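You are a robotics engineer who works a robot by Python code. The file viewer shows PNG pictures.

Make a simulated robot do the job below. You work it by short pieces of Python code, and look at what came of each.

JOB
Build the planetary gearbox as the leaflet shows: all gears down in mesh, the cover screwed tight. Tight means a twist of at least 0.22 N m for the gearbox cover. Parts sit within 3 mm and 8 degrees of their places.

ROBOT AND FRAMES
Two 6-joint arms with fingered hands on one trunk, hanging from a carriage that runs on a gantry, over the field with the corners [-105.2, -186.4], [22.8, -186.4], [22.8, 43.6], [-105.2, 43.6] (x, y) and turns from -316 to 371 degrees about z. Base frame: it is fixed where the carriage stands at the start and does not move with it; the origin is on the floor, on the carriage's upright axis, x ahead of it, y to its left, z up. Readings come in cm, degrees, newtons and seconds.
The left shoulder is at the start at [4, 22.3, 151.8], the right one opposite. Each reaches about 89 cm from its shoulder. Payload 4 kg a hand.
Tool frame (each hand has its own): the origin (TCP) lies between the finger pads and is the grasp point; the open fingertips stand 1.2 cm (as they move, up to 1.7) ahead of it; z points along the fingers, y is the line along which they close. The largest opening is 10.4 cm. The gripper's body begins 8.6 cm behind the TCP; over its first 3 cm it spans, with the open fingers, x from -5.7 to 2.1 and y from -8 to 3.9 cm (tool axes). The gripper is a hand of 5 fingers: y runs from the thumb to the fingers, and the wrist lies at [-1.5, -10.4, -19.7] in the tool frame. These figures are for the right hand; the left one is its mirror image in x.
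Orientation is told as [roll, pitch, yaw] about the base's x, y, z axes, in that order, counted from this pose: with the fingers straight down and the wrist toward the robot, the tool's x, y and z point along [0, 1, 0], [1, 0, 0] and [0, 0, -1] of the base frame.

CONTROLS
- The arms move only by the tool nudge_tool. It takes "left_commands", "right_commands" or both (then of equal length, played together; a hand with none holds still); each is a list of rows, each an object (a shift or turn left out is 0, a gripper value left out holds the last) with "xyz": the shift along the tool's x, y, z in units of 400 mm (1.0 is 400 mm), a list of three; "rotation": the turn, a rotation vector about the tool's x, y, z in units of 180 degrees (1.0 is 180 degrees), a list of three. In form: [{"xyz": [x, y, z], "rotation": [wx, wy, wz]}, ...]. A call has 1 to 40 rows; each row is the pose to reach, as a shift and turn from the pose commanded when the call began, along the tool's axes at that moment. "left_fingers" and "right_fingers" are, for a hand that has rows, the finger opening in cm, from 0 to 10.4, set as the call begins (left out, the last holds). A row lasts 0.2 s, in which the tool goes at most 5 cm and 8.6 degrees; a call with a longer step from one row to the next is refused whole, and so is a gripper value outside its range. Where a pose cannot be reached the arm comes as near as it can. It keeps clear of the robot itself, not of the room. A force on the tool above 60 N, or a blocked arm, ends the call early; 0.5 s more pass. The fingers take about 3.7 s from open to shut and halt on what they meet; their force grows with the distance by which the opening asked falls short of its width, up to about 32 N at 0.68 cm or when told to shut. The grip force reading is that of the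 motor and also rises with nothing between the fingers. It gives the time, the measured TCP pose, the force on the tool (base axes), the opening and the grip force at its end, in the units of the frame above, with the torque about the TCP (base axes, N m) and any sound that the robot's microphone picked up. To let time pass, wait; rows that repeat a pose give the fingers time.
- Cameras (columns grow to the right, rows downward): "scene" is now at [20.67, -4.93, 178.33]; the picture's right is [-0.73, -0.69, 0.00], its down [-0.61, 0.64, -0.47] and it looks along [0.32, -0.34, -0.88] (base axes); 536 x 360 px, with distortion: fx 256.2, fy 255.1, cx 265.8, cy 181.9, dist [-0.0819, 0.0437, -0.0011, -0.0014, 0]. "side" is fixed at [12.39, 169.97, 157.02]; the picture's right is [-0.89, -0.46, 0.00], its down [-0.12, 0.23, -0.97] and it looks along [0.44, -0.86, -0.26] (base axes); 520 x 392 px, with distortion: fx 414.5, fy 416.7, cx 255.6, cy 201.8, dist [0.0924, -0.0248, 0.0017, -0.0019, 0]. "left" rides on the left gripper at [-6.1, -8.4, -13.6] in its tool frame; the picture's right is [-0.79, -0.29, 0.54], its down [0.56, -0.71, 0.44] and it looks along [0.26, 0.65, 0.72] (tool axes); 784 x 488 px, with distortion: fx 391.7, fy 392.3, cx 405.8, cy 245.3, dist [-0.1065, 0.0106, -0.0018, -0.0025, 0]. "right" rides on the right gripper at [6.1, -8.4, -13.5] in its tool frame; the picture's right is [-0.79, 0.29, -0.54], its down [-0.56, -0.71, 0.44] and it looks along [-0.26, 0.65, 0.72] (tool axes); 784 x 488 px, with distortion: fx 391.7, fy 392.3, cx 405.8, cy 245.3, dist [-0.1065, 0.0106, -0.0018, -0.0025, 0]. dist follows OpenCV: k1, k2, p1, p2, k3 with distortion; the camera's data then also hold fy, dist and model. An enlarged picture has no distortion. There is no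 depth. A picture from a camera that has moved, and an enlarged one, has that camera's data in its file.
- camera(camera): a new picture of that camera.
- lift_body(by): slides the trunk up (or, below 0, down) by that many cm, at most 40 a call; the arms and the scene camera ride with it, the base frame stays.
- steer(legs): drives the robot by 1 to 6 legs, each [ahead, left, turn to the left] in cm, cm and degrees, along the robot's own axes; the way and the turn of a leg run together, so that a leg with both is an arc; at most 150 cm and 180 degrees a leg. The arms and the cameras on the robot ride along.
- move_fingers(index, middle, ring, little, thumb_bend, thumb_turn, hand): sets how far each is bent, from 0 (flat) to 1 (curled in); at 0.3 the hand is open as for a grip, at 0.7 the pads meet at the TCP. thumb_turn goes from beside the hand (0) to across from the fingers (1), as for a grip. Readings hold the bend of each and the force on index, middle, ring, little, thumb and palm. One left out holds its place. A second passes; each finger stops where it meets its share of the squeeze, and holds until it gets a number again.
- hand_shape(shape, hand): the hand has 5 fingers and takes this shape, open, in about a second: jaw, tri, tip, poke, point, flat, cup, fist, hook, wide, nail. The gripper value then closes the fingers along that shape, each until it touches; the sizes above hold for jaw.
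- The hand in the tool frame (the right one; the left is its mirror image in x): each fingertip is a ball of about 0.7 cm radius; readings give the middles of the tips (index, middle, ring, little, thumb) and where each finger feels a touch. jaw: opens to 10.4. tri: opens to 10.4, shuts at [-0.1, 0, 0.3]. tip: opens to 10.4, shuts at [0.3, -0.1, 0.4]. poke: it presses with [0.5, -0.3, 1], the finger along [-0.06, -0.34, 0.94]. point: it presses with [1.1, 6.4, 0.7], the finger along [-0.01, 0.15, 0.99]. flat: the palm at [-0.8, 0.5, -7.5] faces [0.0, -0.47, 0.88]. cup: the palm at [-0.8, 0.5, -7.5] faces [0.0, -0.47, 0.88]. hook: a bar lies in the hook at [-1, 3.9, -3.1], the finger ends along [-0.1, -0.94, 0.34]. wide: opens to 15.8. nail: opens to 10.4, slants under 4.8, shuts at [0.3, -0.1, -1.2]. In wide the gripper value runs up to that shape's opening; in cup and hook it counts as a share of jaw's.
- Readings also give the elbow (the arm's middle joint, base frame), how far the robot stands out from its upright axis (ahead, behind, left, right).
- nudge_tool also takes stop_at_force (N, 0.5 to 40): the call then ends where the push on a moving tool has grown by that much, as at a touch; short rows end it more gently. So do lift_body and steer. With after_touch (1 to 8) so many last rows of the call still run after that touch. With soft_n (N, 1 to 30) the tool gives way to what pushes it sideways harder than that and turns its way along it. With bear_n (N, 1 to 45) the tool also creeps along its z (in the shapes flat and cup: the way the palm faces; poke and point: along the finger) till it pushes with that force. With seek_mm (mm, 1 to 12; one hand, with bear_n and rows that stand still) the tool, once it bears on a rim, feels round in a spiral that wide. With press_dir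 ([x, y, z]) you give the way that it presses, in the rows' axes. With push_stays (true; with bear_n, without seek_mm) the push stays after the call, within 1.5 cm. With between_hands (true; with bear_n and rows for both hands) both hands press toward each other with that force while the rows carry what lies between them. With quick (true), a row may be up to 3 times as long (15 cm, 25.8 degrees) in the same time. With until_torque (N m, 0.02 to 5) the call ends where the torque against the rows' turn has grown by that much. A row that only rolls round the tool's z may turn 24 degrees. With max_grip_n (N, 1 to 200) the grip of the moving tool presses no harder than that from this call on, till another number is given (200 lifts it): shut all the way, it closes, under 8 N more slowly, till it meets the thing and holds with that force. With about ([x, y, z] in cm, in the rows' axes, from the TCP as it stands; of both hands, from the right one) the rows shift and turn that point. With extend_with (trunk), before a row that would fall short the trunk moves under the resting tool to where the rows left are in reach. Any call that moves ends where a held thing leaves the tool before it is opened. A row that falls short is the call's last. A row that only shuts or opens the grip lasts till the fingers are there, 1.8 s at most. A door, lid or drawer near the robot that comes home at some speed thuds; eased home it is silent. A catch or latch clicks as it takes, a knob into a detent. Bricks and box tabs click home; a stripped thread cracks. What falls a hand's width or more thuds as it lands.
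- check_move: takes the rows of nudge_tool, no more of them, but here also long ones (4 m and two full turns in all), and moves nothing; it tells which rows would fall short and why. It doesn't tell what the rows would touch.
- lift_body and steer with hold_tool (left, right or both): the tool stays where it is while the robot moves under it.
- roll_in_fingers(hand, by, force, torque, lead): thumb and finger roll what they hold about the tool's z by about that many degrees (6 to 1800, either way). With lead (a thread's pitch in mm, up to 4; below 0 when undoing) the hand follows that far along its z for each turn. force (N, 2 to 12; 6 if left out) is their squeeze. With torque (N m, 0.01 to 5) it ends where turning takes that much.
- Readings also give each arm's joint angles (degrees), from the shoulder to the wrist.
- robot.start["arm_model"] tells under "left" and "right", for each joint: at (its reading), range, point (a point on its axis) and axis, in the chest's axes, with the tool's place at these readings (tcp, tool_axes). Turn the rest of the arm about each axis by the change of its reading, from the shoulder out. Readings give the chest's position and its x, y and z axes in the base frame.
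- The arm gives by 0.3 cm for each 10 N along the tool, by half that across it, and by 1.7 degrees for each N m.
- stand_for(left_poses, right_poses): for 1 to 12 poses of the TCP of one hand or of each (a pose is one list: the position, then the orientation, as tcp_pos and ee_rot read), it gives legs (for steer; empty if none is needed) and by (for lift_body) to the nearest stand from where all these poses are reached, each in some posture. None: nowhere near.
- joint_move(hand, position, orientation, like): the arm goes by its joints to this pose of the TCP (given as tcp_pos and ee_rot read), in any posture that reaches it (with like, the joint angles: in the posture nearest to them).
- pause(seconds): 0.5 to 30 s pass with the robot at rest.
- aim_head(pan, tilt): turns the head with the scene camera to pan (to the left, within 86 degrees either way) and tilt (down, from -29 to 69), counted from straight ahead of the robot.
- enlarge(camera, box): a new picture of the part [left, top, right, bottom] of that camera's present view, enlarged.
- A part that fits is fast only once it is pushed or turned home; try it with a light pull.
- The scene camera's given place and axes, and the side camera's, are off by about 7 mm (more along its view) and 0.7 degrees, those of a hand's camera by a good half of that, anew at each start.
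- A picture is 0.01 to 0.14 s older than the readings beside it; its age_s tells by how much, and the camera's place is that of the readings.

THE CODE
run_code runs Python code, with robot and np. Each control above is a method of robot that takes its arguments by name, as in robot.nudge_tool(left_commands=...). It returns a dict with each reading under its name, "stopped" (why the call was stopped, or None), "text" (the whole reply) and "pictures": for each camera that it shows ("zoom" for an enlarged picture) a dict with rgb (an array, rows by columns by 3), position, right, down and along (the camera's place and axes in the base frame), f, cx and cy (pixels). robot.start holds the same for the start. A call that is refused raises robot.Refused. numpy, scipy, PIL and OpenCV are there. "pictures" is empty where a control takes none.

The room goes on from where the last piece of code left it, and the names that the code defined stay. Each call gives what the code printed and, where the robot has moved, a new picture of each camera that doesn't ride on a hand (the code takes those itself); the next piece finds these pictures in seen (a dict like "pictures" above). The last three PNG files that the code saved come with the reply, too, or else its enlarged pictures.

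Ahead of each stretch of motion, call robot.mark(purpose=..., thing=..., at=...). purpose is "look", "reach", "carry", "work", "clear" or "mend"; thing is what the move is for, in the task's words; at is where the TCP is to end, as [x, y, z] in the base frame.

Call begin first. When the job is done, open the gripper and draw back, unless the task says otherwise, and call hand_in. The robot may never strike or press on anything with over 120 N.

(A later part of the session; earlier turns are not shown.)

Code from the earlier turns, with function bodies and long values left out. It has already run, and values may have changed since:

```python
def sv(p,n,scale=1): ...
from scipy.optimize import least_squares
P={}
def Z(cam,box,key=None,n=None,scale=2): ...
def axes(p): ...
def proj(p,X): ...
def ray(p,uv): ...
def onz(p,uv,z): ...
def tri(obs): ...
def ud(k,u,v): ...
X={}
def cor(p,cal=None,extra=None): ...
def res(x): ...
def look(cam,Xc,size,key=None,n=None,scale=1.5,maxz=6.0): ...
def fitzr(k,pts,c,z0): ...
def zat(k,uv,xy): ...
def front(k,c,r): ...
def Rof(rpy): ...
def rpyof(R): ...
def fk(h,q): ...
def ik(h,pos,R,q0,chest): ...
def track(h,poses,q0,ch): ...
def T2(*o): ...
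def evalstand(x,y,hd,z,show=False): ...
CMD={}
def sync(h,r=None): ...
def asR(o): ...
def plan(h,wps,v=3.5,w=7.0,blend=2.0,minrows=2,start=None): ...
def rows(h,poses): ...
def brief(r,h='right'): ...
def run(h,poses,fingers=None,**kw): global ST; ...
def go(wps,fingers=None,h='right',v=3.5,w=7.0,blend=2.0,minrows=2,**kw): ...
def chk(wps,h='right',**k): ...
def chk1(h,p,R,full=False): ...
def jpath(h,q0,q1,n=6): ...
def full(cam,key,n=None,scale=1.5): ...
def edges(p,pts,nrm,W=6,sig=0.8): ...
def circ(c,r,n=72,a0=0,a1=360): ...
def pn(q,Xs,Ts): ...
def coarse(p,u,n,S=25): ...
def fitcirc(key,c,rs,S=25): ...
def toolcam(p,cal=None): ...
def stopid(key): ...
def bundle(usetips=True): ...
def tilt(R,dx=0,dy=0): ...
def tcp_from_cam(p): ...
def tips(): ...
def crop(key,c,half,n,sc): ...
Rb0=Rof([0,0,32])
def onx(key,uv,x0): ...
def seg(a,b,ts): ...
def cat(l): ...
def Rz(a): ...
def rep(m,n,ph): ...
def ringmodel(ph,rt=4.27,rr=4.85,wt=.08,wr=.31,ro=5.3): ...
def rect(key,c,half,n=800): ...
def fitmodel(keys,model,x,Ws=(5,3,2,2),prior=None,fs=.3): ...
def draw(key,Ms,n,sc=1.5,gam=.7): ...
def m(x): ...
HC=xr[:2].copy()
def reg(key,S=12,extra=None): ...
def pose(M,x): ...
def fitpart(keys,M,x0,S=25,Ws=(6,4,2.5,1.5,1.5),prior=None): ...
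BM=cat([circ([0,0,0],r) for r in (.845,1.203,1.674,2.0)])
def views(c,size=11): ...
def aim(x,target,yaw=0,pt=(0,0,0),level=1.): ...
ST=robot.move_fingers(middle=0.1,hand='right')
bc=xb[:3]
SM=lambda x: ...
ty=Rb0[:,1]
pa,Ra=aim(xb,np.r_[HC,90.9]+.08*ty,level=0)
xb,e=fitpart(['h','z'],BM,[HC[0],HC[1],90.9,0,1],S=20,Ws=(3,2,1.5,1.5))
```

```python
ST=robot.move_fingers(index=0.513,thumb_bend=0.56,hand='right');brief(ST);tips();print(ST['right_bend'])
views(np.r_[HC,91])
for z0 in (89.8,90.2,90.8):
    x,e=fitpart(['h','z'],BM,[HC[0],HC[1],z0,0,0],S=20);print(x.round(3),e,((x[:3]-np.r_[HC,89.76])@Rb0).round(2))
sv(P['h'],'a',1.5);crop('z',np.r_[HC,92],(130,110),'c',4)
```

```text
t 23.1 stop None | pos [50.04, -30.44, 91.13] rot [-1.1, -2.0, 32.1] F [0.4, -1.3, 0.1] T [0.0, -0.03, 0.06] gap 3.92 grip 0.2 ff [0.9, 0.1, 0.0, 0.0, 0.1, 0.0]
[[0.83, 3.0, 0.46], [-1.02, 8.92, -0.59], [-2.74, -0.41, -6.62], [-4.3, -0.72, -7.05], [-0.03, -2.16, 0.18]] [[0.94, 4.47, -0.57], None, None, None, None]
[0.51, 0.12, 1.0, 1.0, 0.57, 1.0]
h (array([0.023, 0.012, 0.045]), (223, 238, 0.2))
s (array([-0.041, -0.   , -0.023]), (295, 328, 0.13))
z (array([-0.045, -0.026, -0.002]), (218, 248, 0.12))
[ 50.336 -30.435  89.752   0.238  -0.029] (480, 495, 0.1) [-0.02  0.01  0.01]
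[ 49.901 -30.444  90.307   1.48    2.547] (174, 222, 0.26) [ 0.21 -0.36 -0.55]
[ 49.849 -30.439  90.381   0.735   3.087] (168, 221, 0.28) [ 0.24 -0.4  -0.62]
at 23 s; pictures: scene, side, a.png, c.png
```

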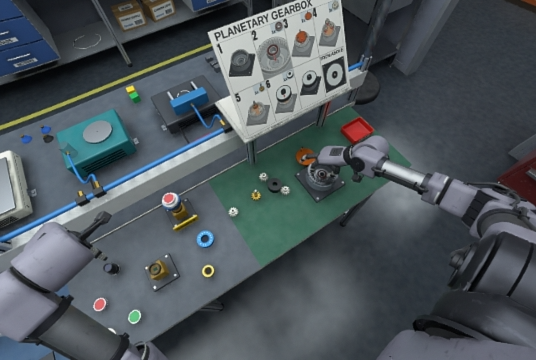

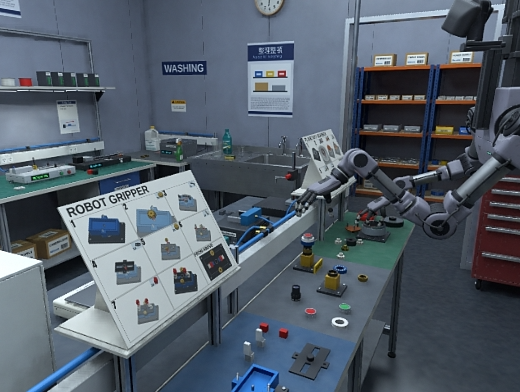

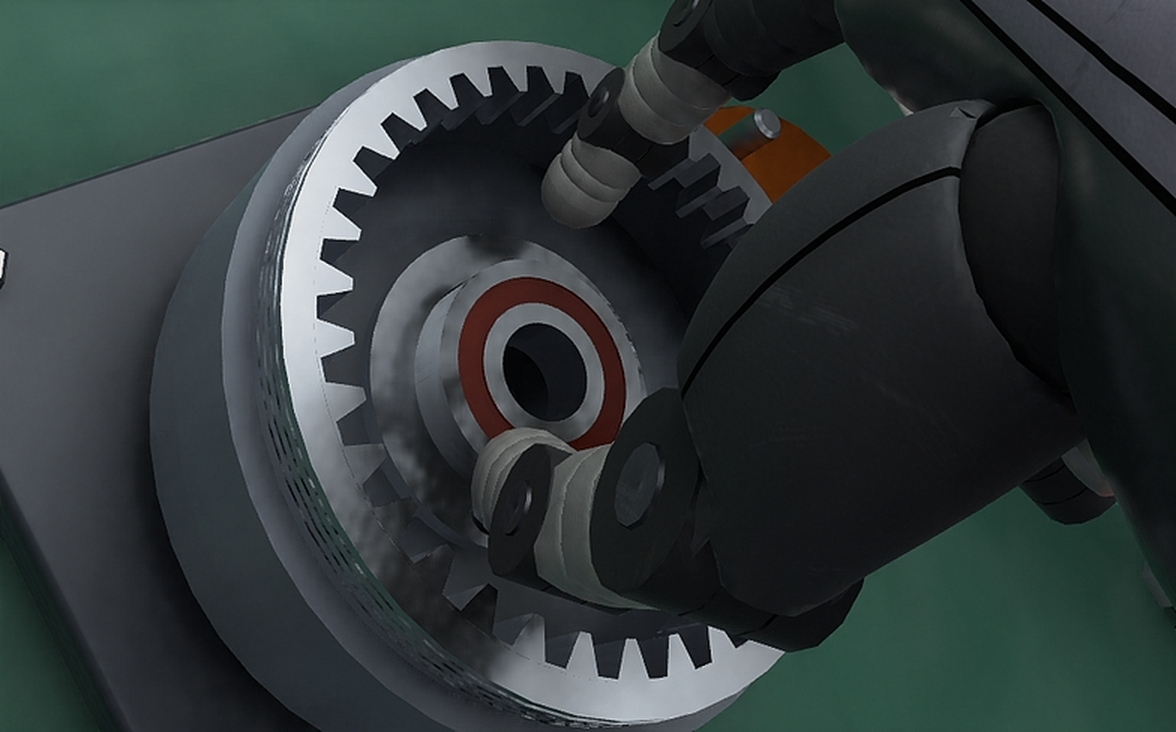

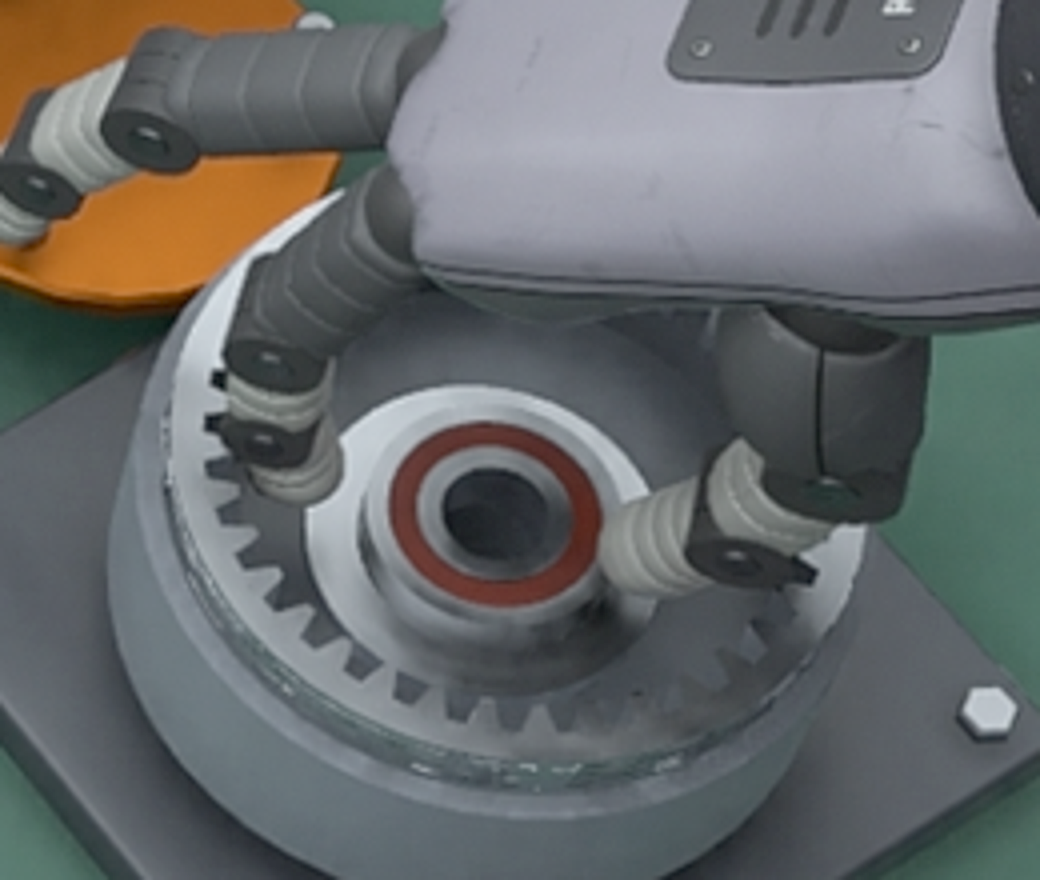

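```python
p0,Rn=CMD['right']
robot.mark(purpose='clear',thing='bearing',at=[50.0,-30.6,94.5])
go([(p0+[0,0,3.7]-.15*ty,Rn)],v=1.6)
robot.mark(purpose='reach',thing='planet carrier',at=[61.3,-32.6,89.5])
ST=robot.hand_shape(shape='tip',hand='right');brief(ST);tips()
pB,pC=X['pinB'],X['pinC'];mid=(pB+pC)/2;print(mid,np.degrees(np.arctan2(*(pC-pB)[[1,0]])))
go([([mid[0]+.25,mid[1]-.4,94.5],31),([mid[0]+.25,mid[1]-.4,92.2],31)],fingers=7.2,v=2.5,max_grip_n=8);tips()
CC=(X['pinA']+X['pinB']+X['pinC'])/3
look('right',CC-[0,0,.5],10,'h','a');look('side',CC,5,'s');look('scene',CC,5,'z');reg('s');reg('z')
crop('s',CC,(170,110),'b',3);crop('z',CC,(130,110),'c',4)
```

```text
t 24.6 stop None | pos [49.78, -30.61, 94.71] rot [-1.1, -1.7, 32.0] F [-1.3, 1.4, 0.3] T [0.0, -0.02, 0.0] gap 4.25 grip 0.1 ff [0.0, 0.0, 0.0, 0.0, 0.0, 0.0]
  > right joints allow a turn about the tool's z of: [160.0, -100.0]
   cmd [ 49.98 -30.58  94.56] [-1.3 -2.  32. ]
t 25.5 stop None | pos [49.79, -30.6, 94.7] rot [-1.1, -1.8, 32.0] F [-0.8, -0.8, 0.0] T [0.0, 0.01, 0.01] gap 9.69 grip 0.1 ff [0.1, 0.0, 0.0, 0.0, 0.1, 0.0]
[[1.15, 5.59, 0.44], [-1.04, -0.37, -4.48], [-2.57, -0.68, -5.72], [-4.21, -1.12, -6.28], [0.04, -5.83, 0.23]] None
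[ 61.33605103 -32.60694002  89.79585236] 24.986191381013025
t 27.8 stop None | pos [61.52, -33.12, 92.11] rot [-0.1, 0.0, 31.2] F [-0.3, 1.4, 0.7] T [-0.01, -0.02, -0.01] gap 7.36 grip 0.1 ff [0.0, 0.0, 0.1, 0.1, 0.1, 0.0]
  > right joints allow a turn about the tool's z of: [150.0, -20.0]
   cmd [ 61.59 -33.01  92.2 ] [ 0.  0. 31.]
[[0.91, 4.25, 0.49], [-1.03, -0.34, -4.76], [-2.54, -0.68, -5.47], [-4.2, -0.92, -6.19], [0.04, -4.43, 0.27]] None
at 28 s; pictures: scene, side, a.png, b.png, c.png
```

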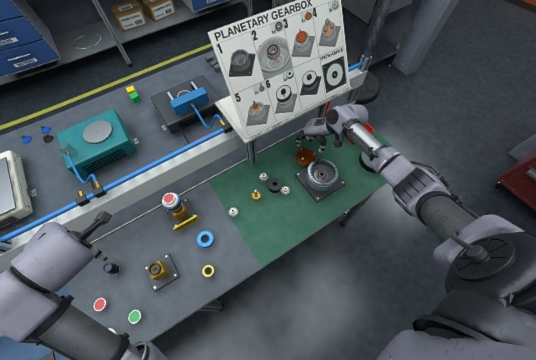

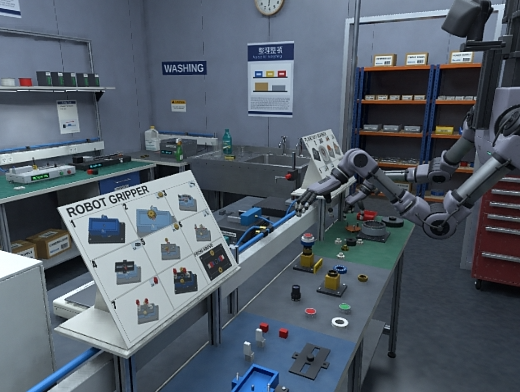

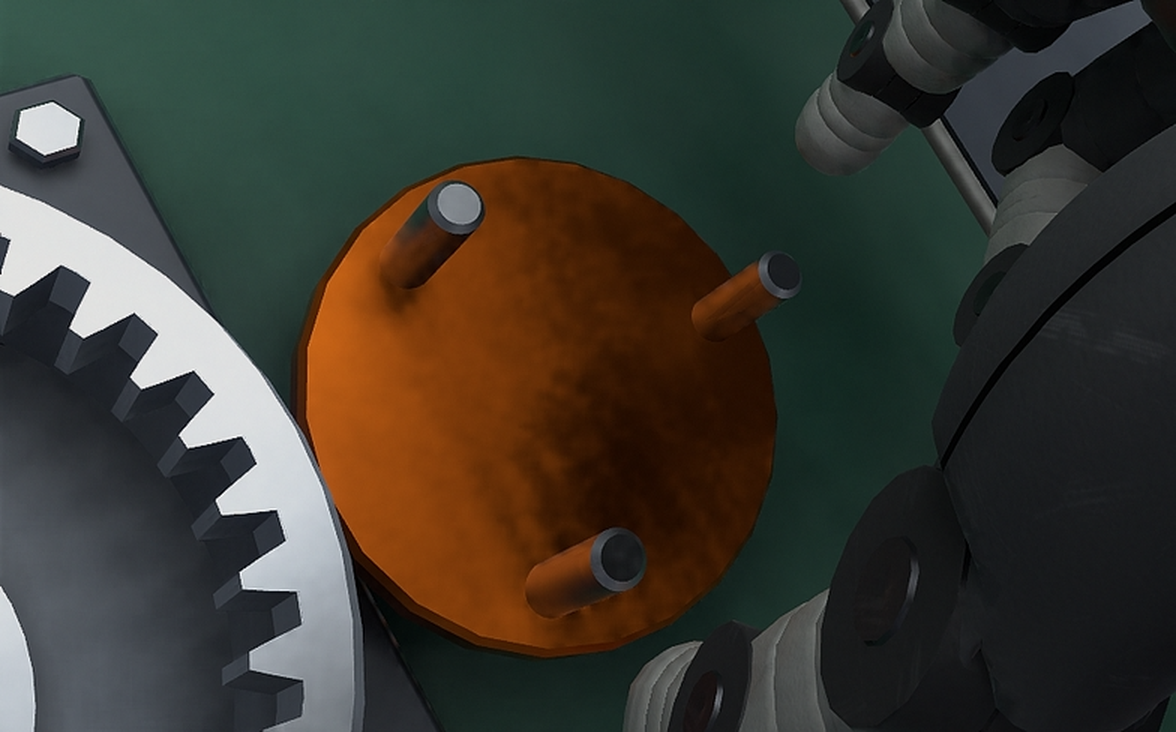

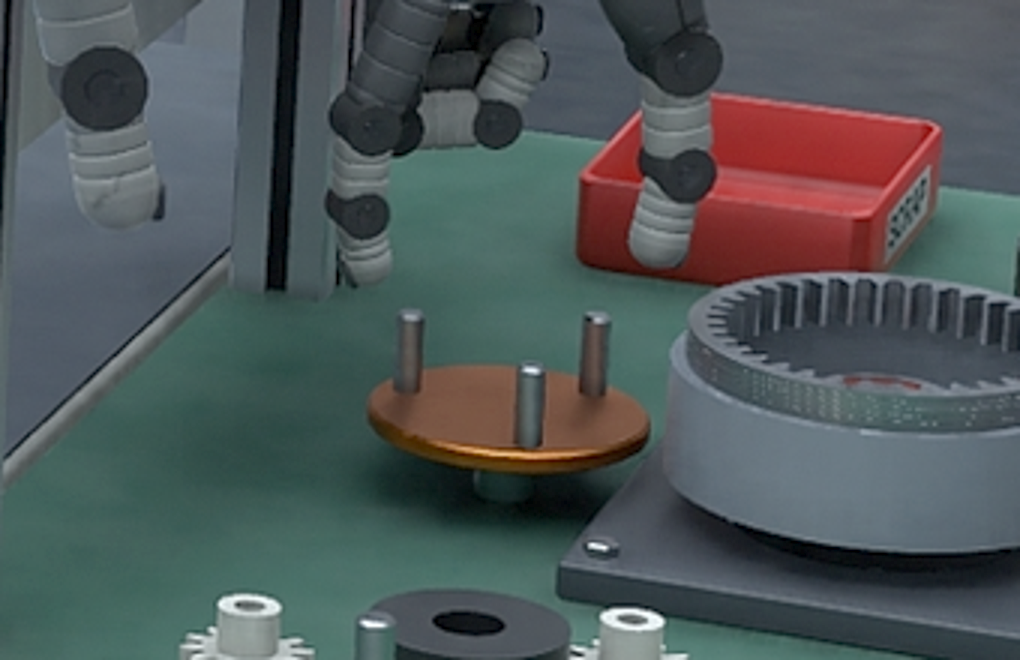

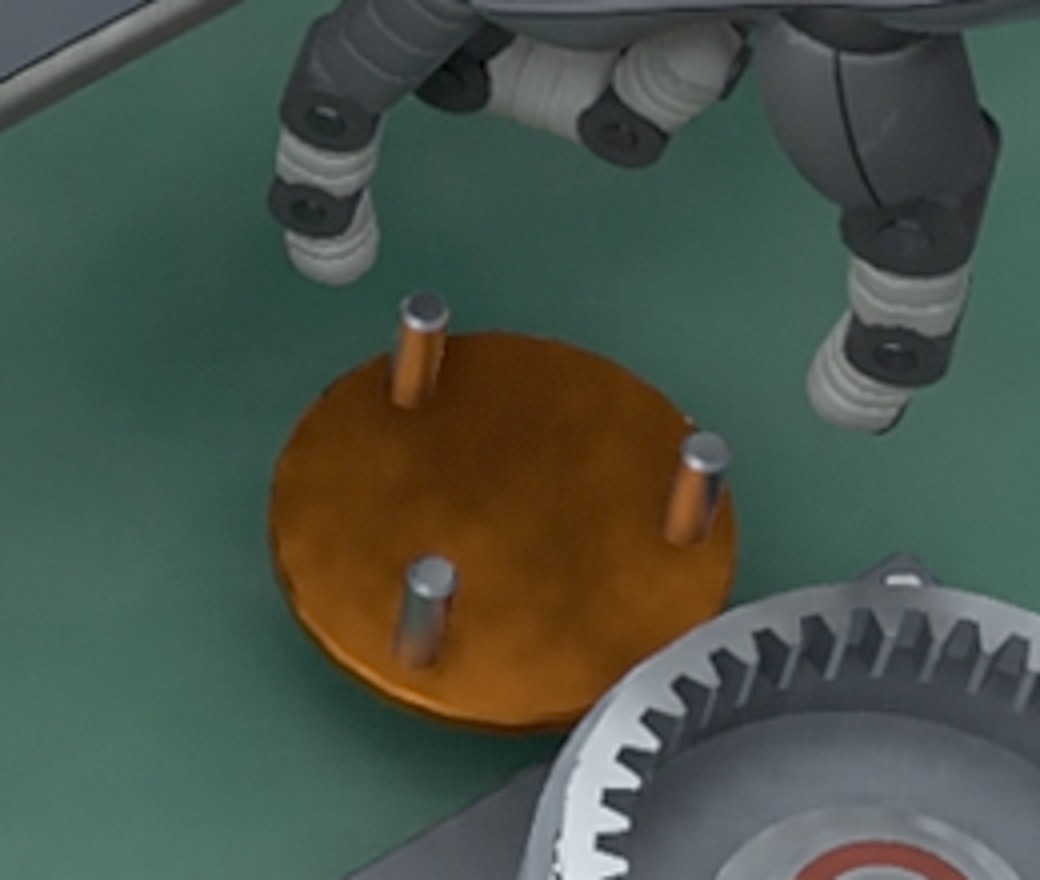

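```python
print(reg('h'))
def pinm(r=(.3,.4)): return cat([circ([3,0,0],r[0],24),circ([3,0,-.1],r[1],24)])
CM=rep(circ([3,0,0],.3,30),3,0)   # origin: axis at pin top height
xc,e=fitpart(['h','z'],CM,[*CC,0,0,-5.2],S=12,Ws=(3,2,1.5,1.5));print(xc.round(3),e)
def cm(x): return pose(cat([rep(circ([3,0,x[0]],x[1],30),3,0),circ([0,0,x[2]],x[3],90)]),xc)
xx,e=fitmodel(['h','z','s'],cm,[-.1,.39,-2.2,3.78],Ws=(3,2,2));print(xx.round(3),e)
draw('h',[pose(CM,xc)[0],cm(xx)[0]],'a')
pins=lambda x:pose((np.array([Rz(120*i)@[3,0,0] for i in range(3)]),np.eye(3)),x)[0]
print(pins(xc))
I,e=T2(('sc',365,262),('zc',330,240),('h',843,128));print(I,e)
Th,e=T2(('sc',658,240),('zc',857,384));print(Th,e)
R=Rof([0,0,31]);mid=(pins(xc)[0]+pins(xc)[2])/2
print((I-mid)@R,(Th-mid)@R,(pins(xc)-mid)@R)
print((np.array(ST['right_fingertips'])[[0,4]]@R.T+ST['right_tcp_pos']-mid)@R)
print('cam tcp',tcp_from_cam(P['h'])[0],ST['right_joint angles'])
```

```text
(array([ 0.042, -0.034,  0.109]), (69, 76, 0.19))
[ 60.715 -31.228  89.883   0.166   0.183  -5.463] (133, 143, 0.11)
[-0.109  0.4   -2.286  3.786] (288, 404, 0.28)
[[ 63.70168748 -31.51394695  89.8730104 ]
 [ 59.46950487 -28.49929388  89.89531033]
 [ 58.97479831 -33.67182563  89.88186475]]
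[ 64.76206881 -30.1323572   91.6010515 ] [0.02, 0.02, 0.02]
[ 57.79196595 -35.37154684  91.75760661] [0.0, 0.0]
[ 0.34568437  4.20205778 -1.72361392] [-0.55530931 -4.47086861 -1.88016903] [[-0.29243243  2.58156225  0.00442718]
 [ 4.47136478  0.50653483 -0.01787275]
 [ 0.29243243 -2.58156225 -0.00442718]]
[[ 0.36456353  4.13431262 -1.74256242]
 [-0.50543647 -4.54568738 -1.96256242]]
cam tcp [ 61.46178985 -33.04209144  92.01394798] [13.3, 41.6, 0.0, 63.4, 65.8, -54.3, -44.9]
at 28 s; pictures: a.png
```

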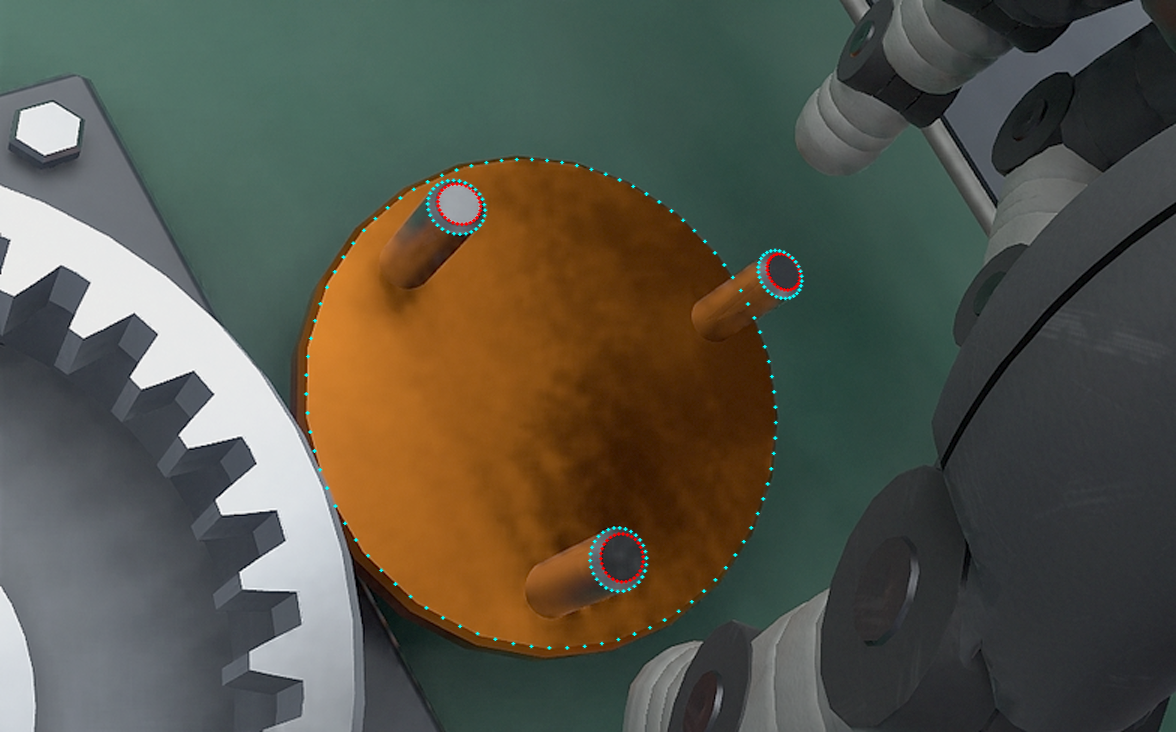

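```python
CM=cat([CM,rep(circ([3,0,-.105],.398,24),3,0)])
g=mid+R@[-.13,-.1,0];p0,Rn=CMD['right'];dR=Rz(-12.8)
pa=mid+dR@(p0-g);Ra=dR@Rn
go([(pa+[0,0,-.8],Ra),(pa+[0,0,-2.5],Ra)],v=.8,w=5,blend=.6);tips()
look('right',CC-[0,0,.5],11,'h','a');look('side',CC,5,'s');look('scene',CC,5,'z');reg('s');reg('z');print(reg('h'))
xc,e=fitpart(['h','z'],CM,xc,S=12,Ws=(3,2,1.5,1.5));print(xc.round(3),e)
crop('s',CC,(100,70),'b',5);crop('z',CC,(100,80),'c',5)
```

```text
t 29.4 stop None | pos [61.38, -32.88, 89.65] rot [0.0, 0.1, 18.5] F [-0.3, 0.1, -0.7] T [0.01, 0.02, -0.03] gap 7.36 grip 0.2 ff [0.1, 0.0, 0.1, 0.1, 0.0, 0.0]
  > right joints allow a turn about the tool's z of: [130.0, -30.0]
   cmd [ 61.54 -32.9   89.7 ] [ 0.   0.  18.2]
[[0.91, 4.25, 0.49], [-1.03, -0.34, -4.76], [-2.54, -0.68, -5.47], [-4.2, -0.92, -6.19], [0.04, -4.43, 0.27]] None
(array([ 0.12 , -0.124, -0.024]), (66, 72, 0.2))
[ 60.719 -31.222  89.871   0.199   0.174  -5.442] (234, 260, 0.14)
at 29 s; pictures: scene, side, a.png, b.png, c.png
```

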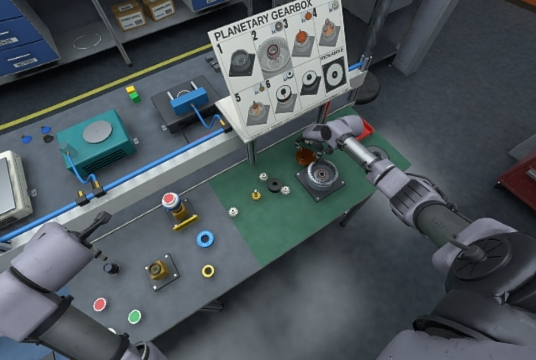

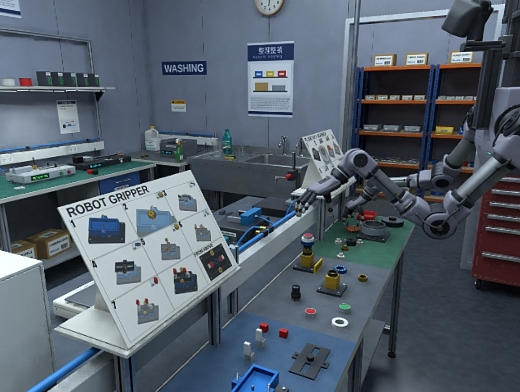

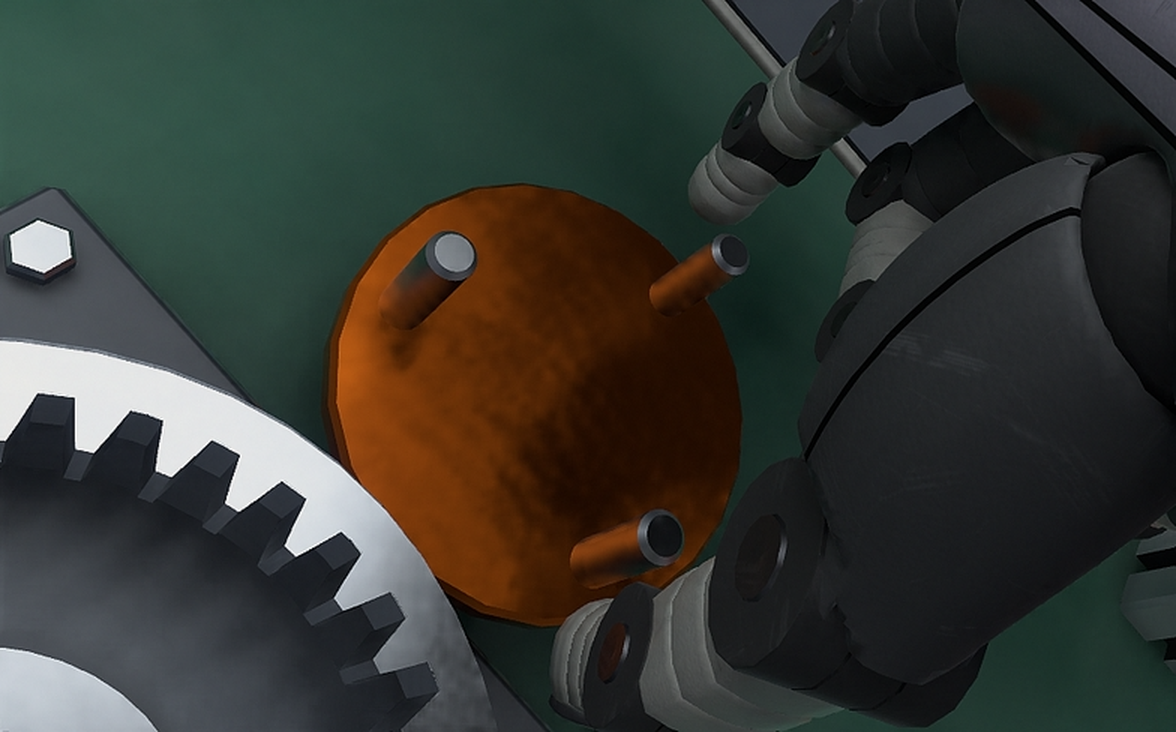

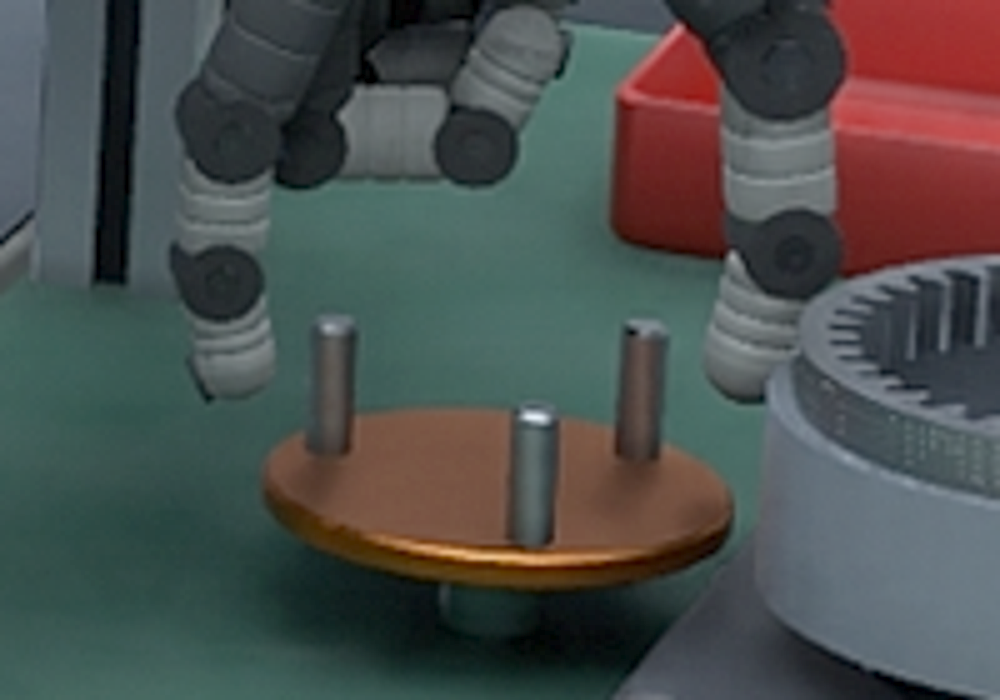

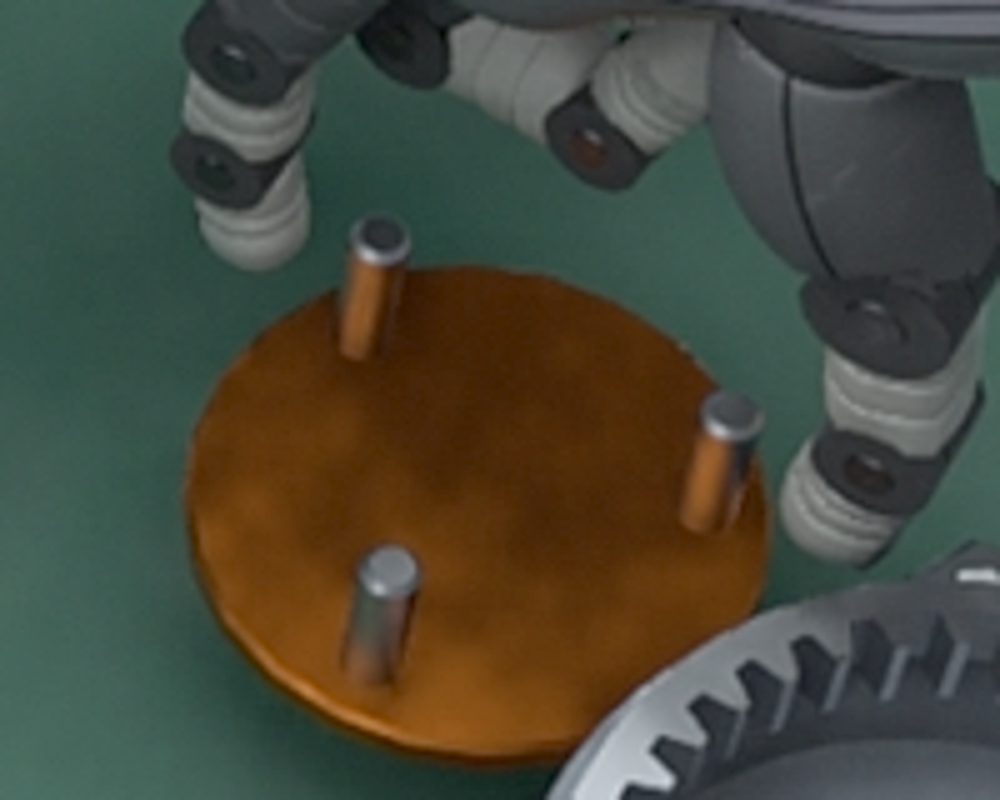

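```python
I,e=T2(('sc',234,358),('zc',254,217),('h',724,188));print(I,e)
Th,e=T2(('sc',748,357),('zc',842,503));print(Th,e)
R=Rof([0,0,24.55]);a=(I-mid)@R;b_=(Th-mid)@R;print(a,b_)
if abs(a[0])<.2 and abs(b_[0])<.2 and abs(a[1]+b_[1])<.35:
    run('right',[CMD['right']]*5,fingers=0,max_grip_n=9);tips()
    look('right',CC-[0,0,.5],11,'h','a');look('side',CC,5,'s');look('scene',CC,5,'z');reg('s');reg('z');print(reg('h'))
    xc,e=fitpart(['h','z'],CM,xc,S=15,Ws=(4,3,2,1.5,1.5));print(xc.round(3),e)
    crop('s',CC,(100,70),'b',5);crop('z',CC,(100,80),'c',5)
```

```text
[ 65.18315056 -30.61623622  89.23387078] [0.01, 0.03, 0.02]
[ 57.32054872 -34.22485116  89.36309706] [0.02, 0.02]
[0.20044917 4.31859706 0.6435668 ] [ 0.18486673 -4.33255123  0.51434052]
at 29 s; pictures: none, as the robot has not moved
```

```python
p0,Rn=CMD['right']
run('right',[(p0+R@[-.14,0,.08],Rn)]*6,fingers=0,max_grip_n=9);tips()
look('right',CC-[0,0,.5],11,'h','a');look('side',CC,5,'s');look('scene',CC,5,'z');reg('s');reg('z');print(reg('h'))
xc,e=fitpart(['h','z'],CM,xc,S=15,Ws=(4,3,2,1.5,1.5));print(xc.round(3),e)
crop('s',CC,(100,70),'b',5);crop('z',CC,(100,80),'c',5)
```

```text
t 31.1 stop None | pos [61.44, -33.04, 89.69] rot [0.0, 0.1, 18.5] F [0.6, -0.3, -0.2] T [0.03, 0.01, -0.01] gap 5.56 grip 8.8 ff [7.8, 0.1, 0.1, 0.0, 7.7, 0.0]
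  > right joints allow a turn about the tool's z of: [130.0, -30.0]
   cmd [ 61.6  -33.02  89.62] [ 0.   0.  18.2]
[[0.84, 3.36, 0.42], [-0.99, -0.45, -5.2], [-2.58, -0.72, -5.99], [-4.19, -0.97, -6.63], [-0.05, -3.53, 0.3]] [[0.78, 2.92, 0.34], None, None, None, [-0.06, -3.07, 0.31]]
(array([0.131, 0.043, 0.067]), (68, 76, 0.15))
[ 60.627 -31.351  89.887   0.378  -0.301  -4.065] (217, 244, 0.16)
at 31 s; pictures: scene, side, a.png, b.png, c.png
```

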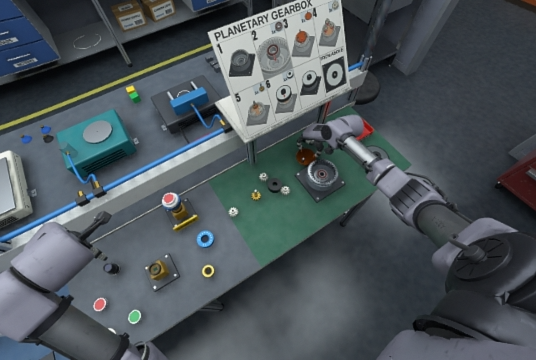

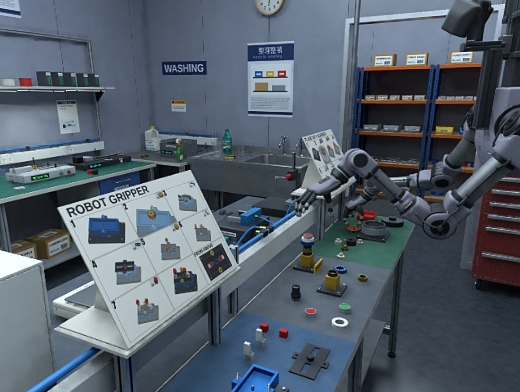

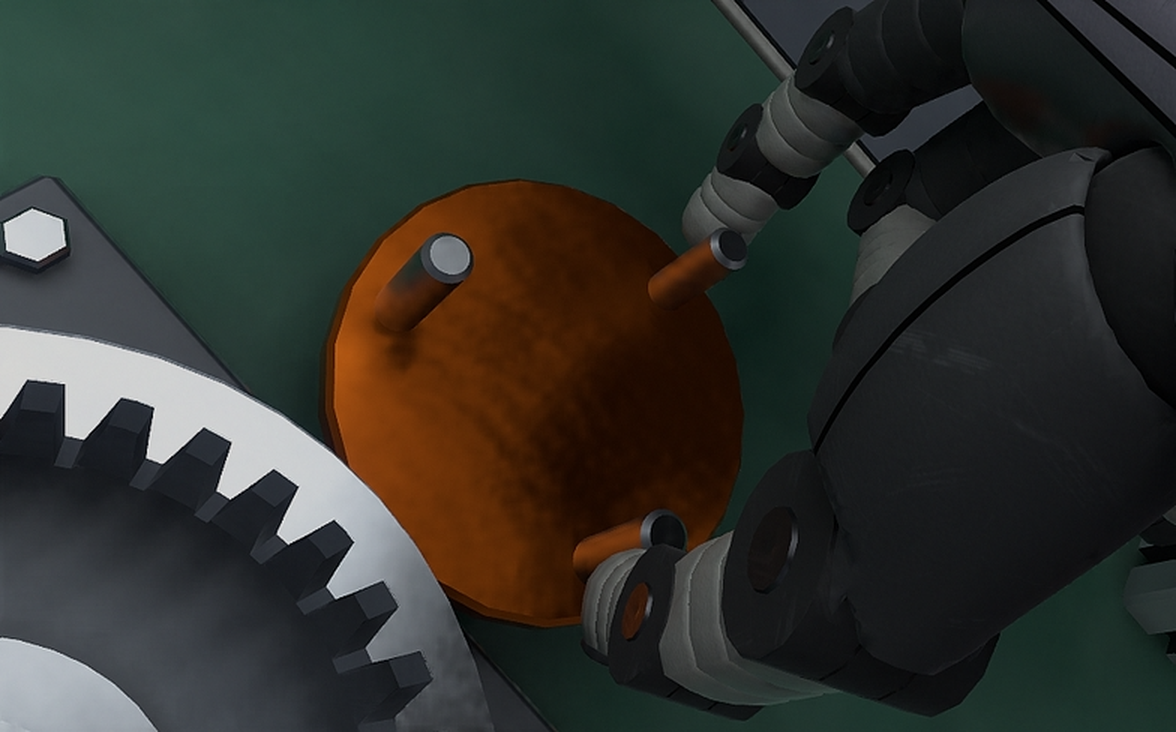

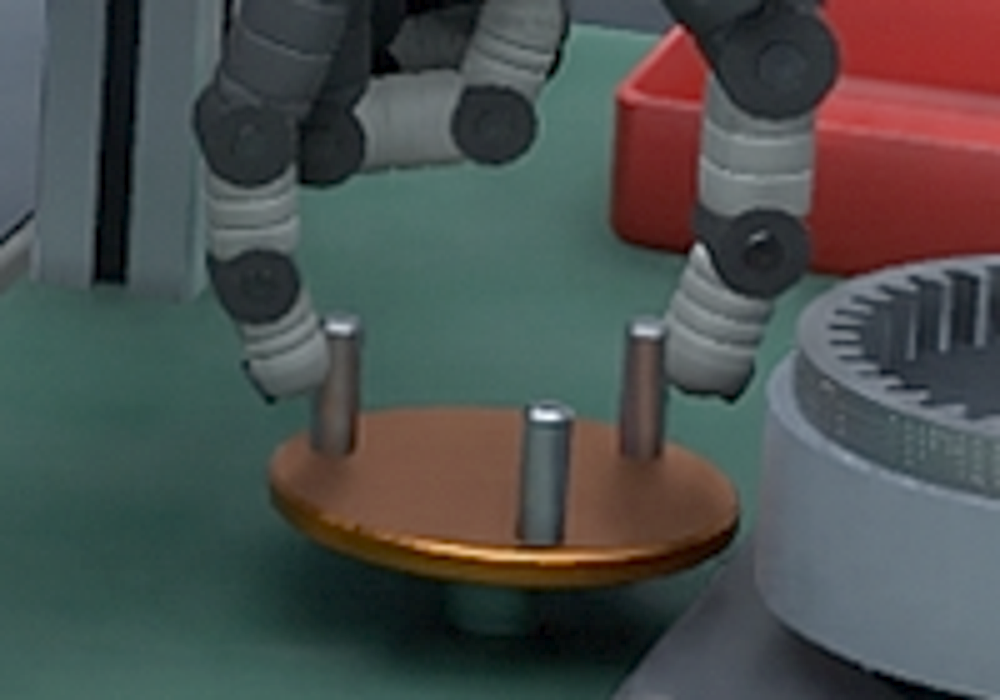

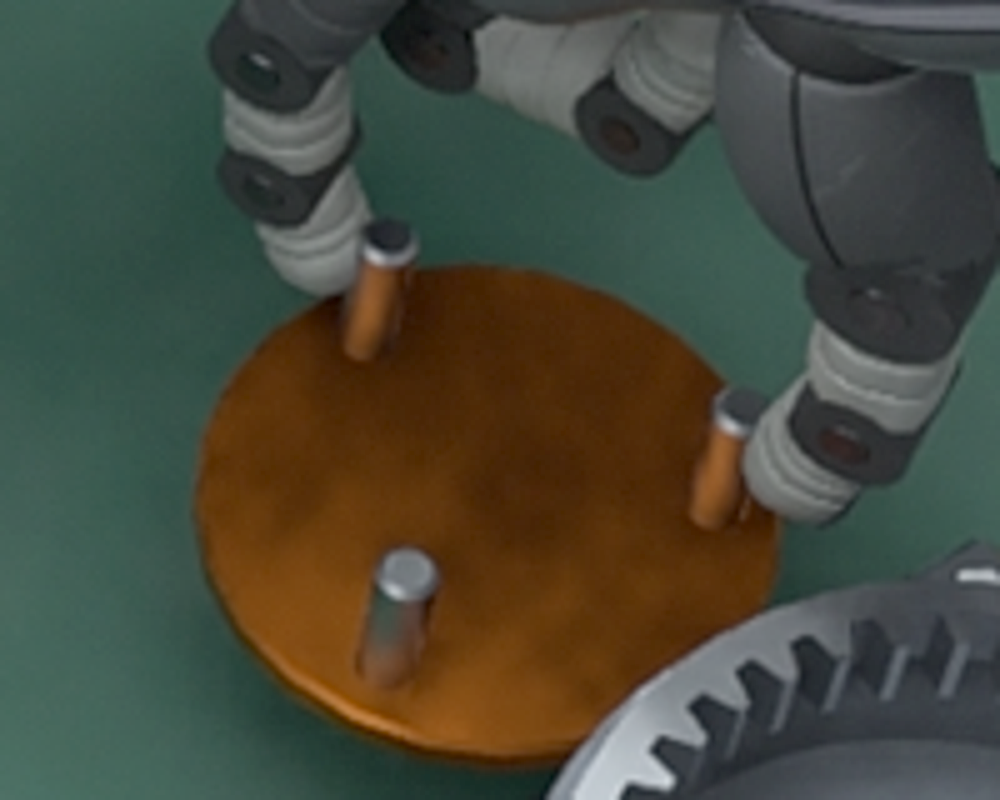

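```python
robot.mark(purpose='carry',thing='planet carrier',at=[51.1,-32.1,92.9])
p0,Rn=CMD['right']
go([(p0+[0,0,1.2],Rn)],v=.8);tips()
look('right',CC+[0,0,.5],11,'h','a');look('side',CC,5,'s');look('scene',CC,5,'z');reg('s');reg('z');print(reg('h'))
xc,e=fitpart(['h','z'],CM,xc+[0,0,1.2,0,0,0],S=15,Ws=(6,4,3,2,1.5,1.5));print(xc.round(3),e)
crop('s',CC,(100,70),'b',5)
```

```text
t 32.4 stop None | pos [61.7, -33.08, 90.87] rot [0.0, 0.2, 18.5] F [0.2, 0.0, -0.5] T [-0.01, -0.04, -0.01] gap 5.53 grip 8.7 ff [8.4, 0.0, 0.0, 0.1, 8.4, 0.0]
  > right joints allow a turn about the tool's z of: [130.0, -30.0]
   cmd [ 61.6  -33.02  90.82] [ 0.   0.  18.2]
[[0.83, 3.26, 0.4], [-0.91, -0.31, -5.79], [-2.71, -0.48, -6.49], [-4.32, -0.81, -6.99], [-0.05, -3.53, 0.3]] [[0.8, 2.77, 0.51], None, None, None, [-0.05, -3.15, 0.31]]
(array([ 0.051, -0.001, -0.014]), (63, 68, 0.14))
[ 60.215 -31.384  91.217   2.924   0.96   -3.539] (68, 79, 0.23)
at 32 s; pictures: scene, side, a.png, b.png
```

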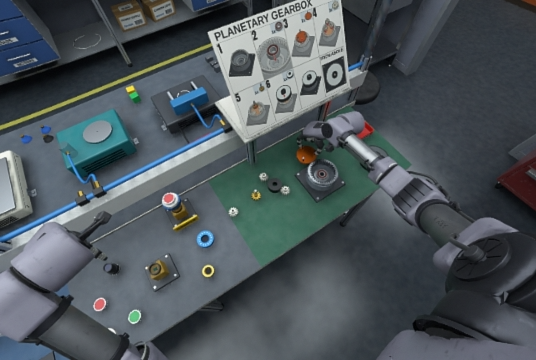

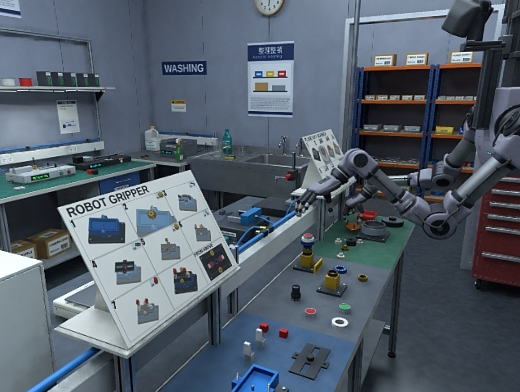

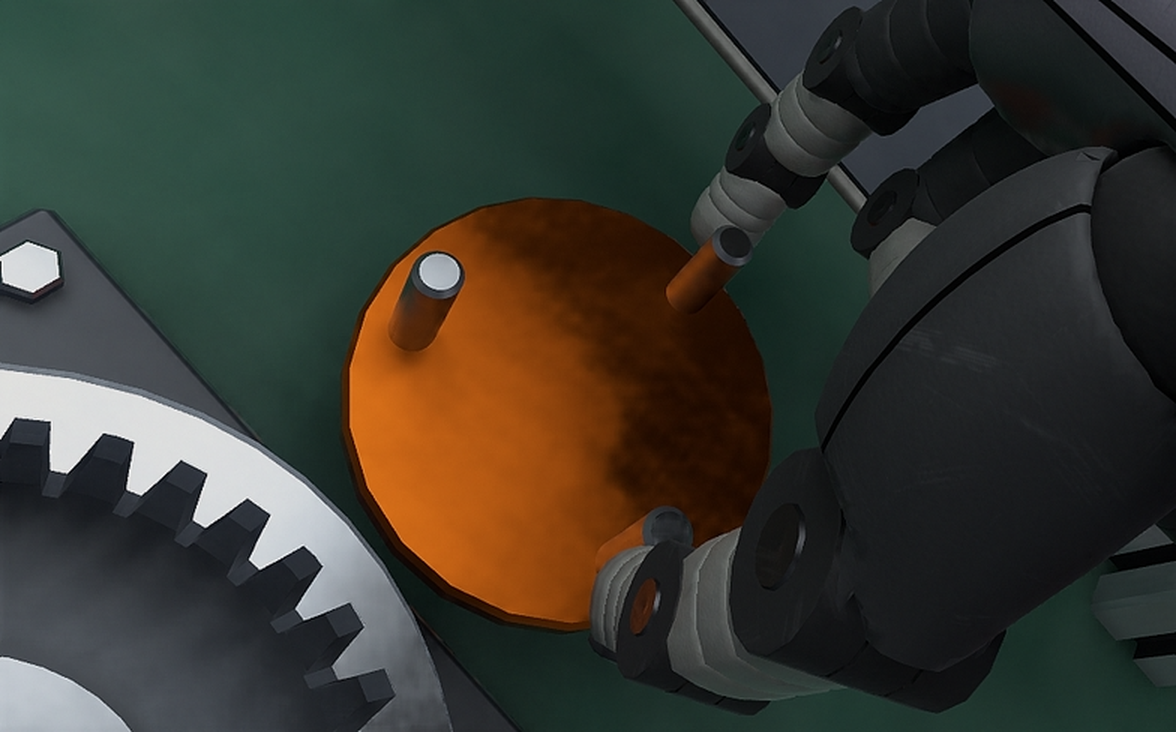

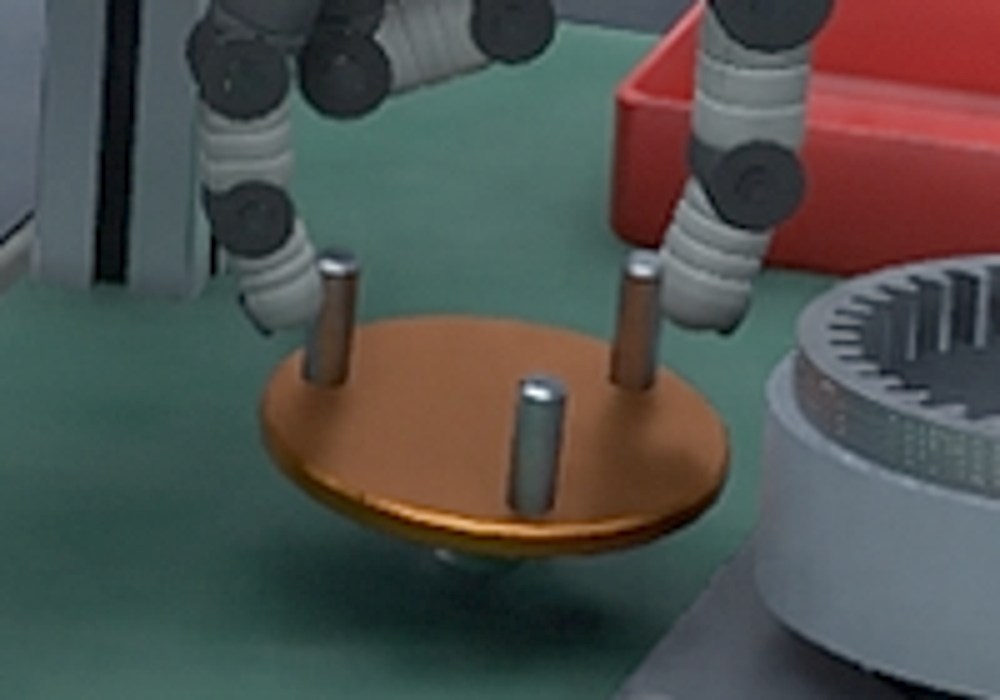

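```python
def pinpose(key,uvs,x0):
    q=cor(P[key]);U=np.array([ud(key,*u) for u in uvs])
    return least_squares(lambda x:(proj(q,pins(x))-U).ravel(),x0).x
x0=pinpose('h',[(734,243),(439,271),(668,526)],[60.7,-31.3,91,-8,-3,-4]);print(x0)
CM2=cat([CM,circ([0,0,-2.28],3.78,60)])
xc,e=fitpart(['h','z'],CM,x0,S=0,Ws=(4,3,2,1.5,1.5));print(xc.round(3),e)
ST=robot.pause(seconds=.5);brief(ST);tips()
look('right',CC+[0,0,.5],11,'h','a');look('scene',CC,5,'z');reg('z');print(reg('h'))
xc2,e=fitpart(['h','z'],CM,xc,S=0,Ws=(8,6,4,3,2,1.5,1.5));print(xc2.round(3),e)
draw('h',[pose(CM2,xc)[0],pose(CM2,xc2)[0]],'a')
```

```text
[ 60.83594078 -31.27973523  90.65376529 -10.2680674   -4.02502354  -4.77117987]
[ 60.748 -31.305  90.784  -7.683  -4.3    -3.849] (187, 224, 0.15)
t 32.9 stop None | pos [61.69, -33.07, 90.9] rot [0.0, 0.1, 18.5] F [-0.1, -0.7, -0.5] T [-0.06, -0.01, 0.0] gap 5.53 grip 9.0 ff [8.4, 0.0, 0.0, 0.0, 8.6, 0.0]
[[0.83, 3.26, 0.4], [-0.91, -0.31, -5.79], [-2.71, -0.48, -6.49], [-4.32, -0.81, -6.99], [-0.05, -3.53, 0.3]] [[0.85, 2.82, 0.41], None, None, None, [0.05, -3.13, 0.26]]
(array([ 0.06 , -0.   , -0.022]), (65, 69, 0.16))
[ 60.727 -31.292  90.829  -7.698  -4.215  -3.862] (197, 215, 0.14)
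at 33 s; pictures: scene, side, a.png
```

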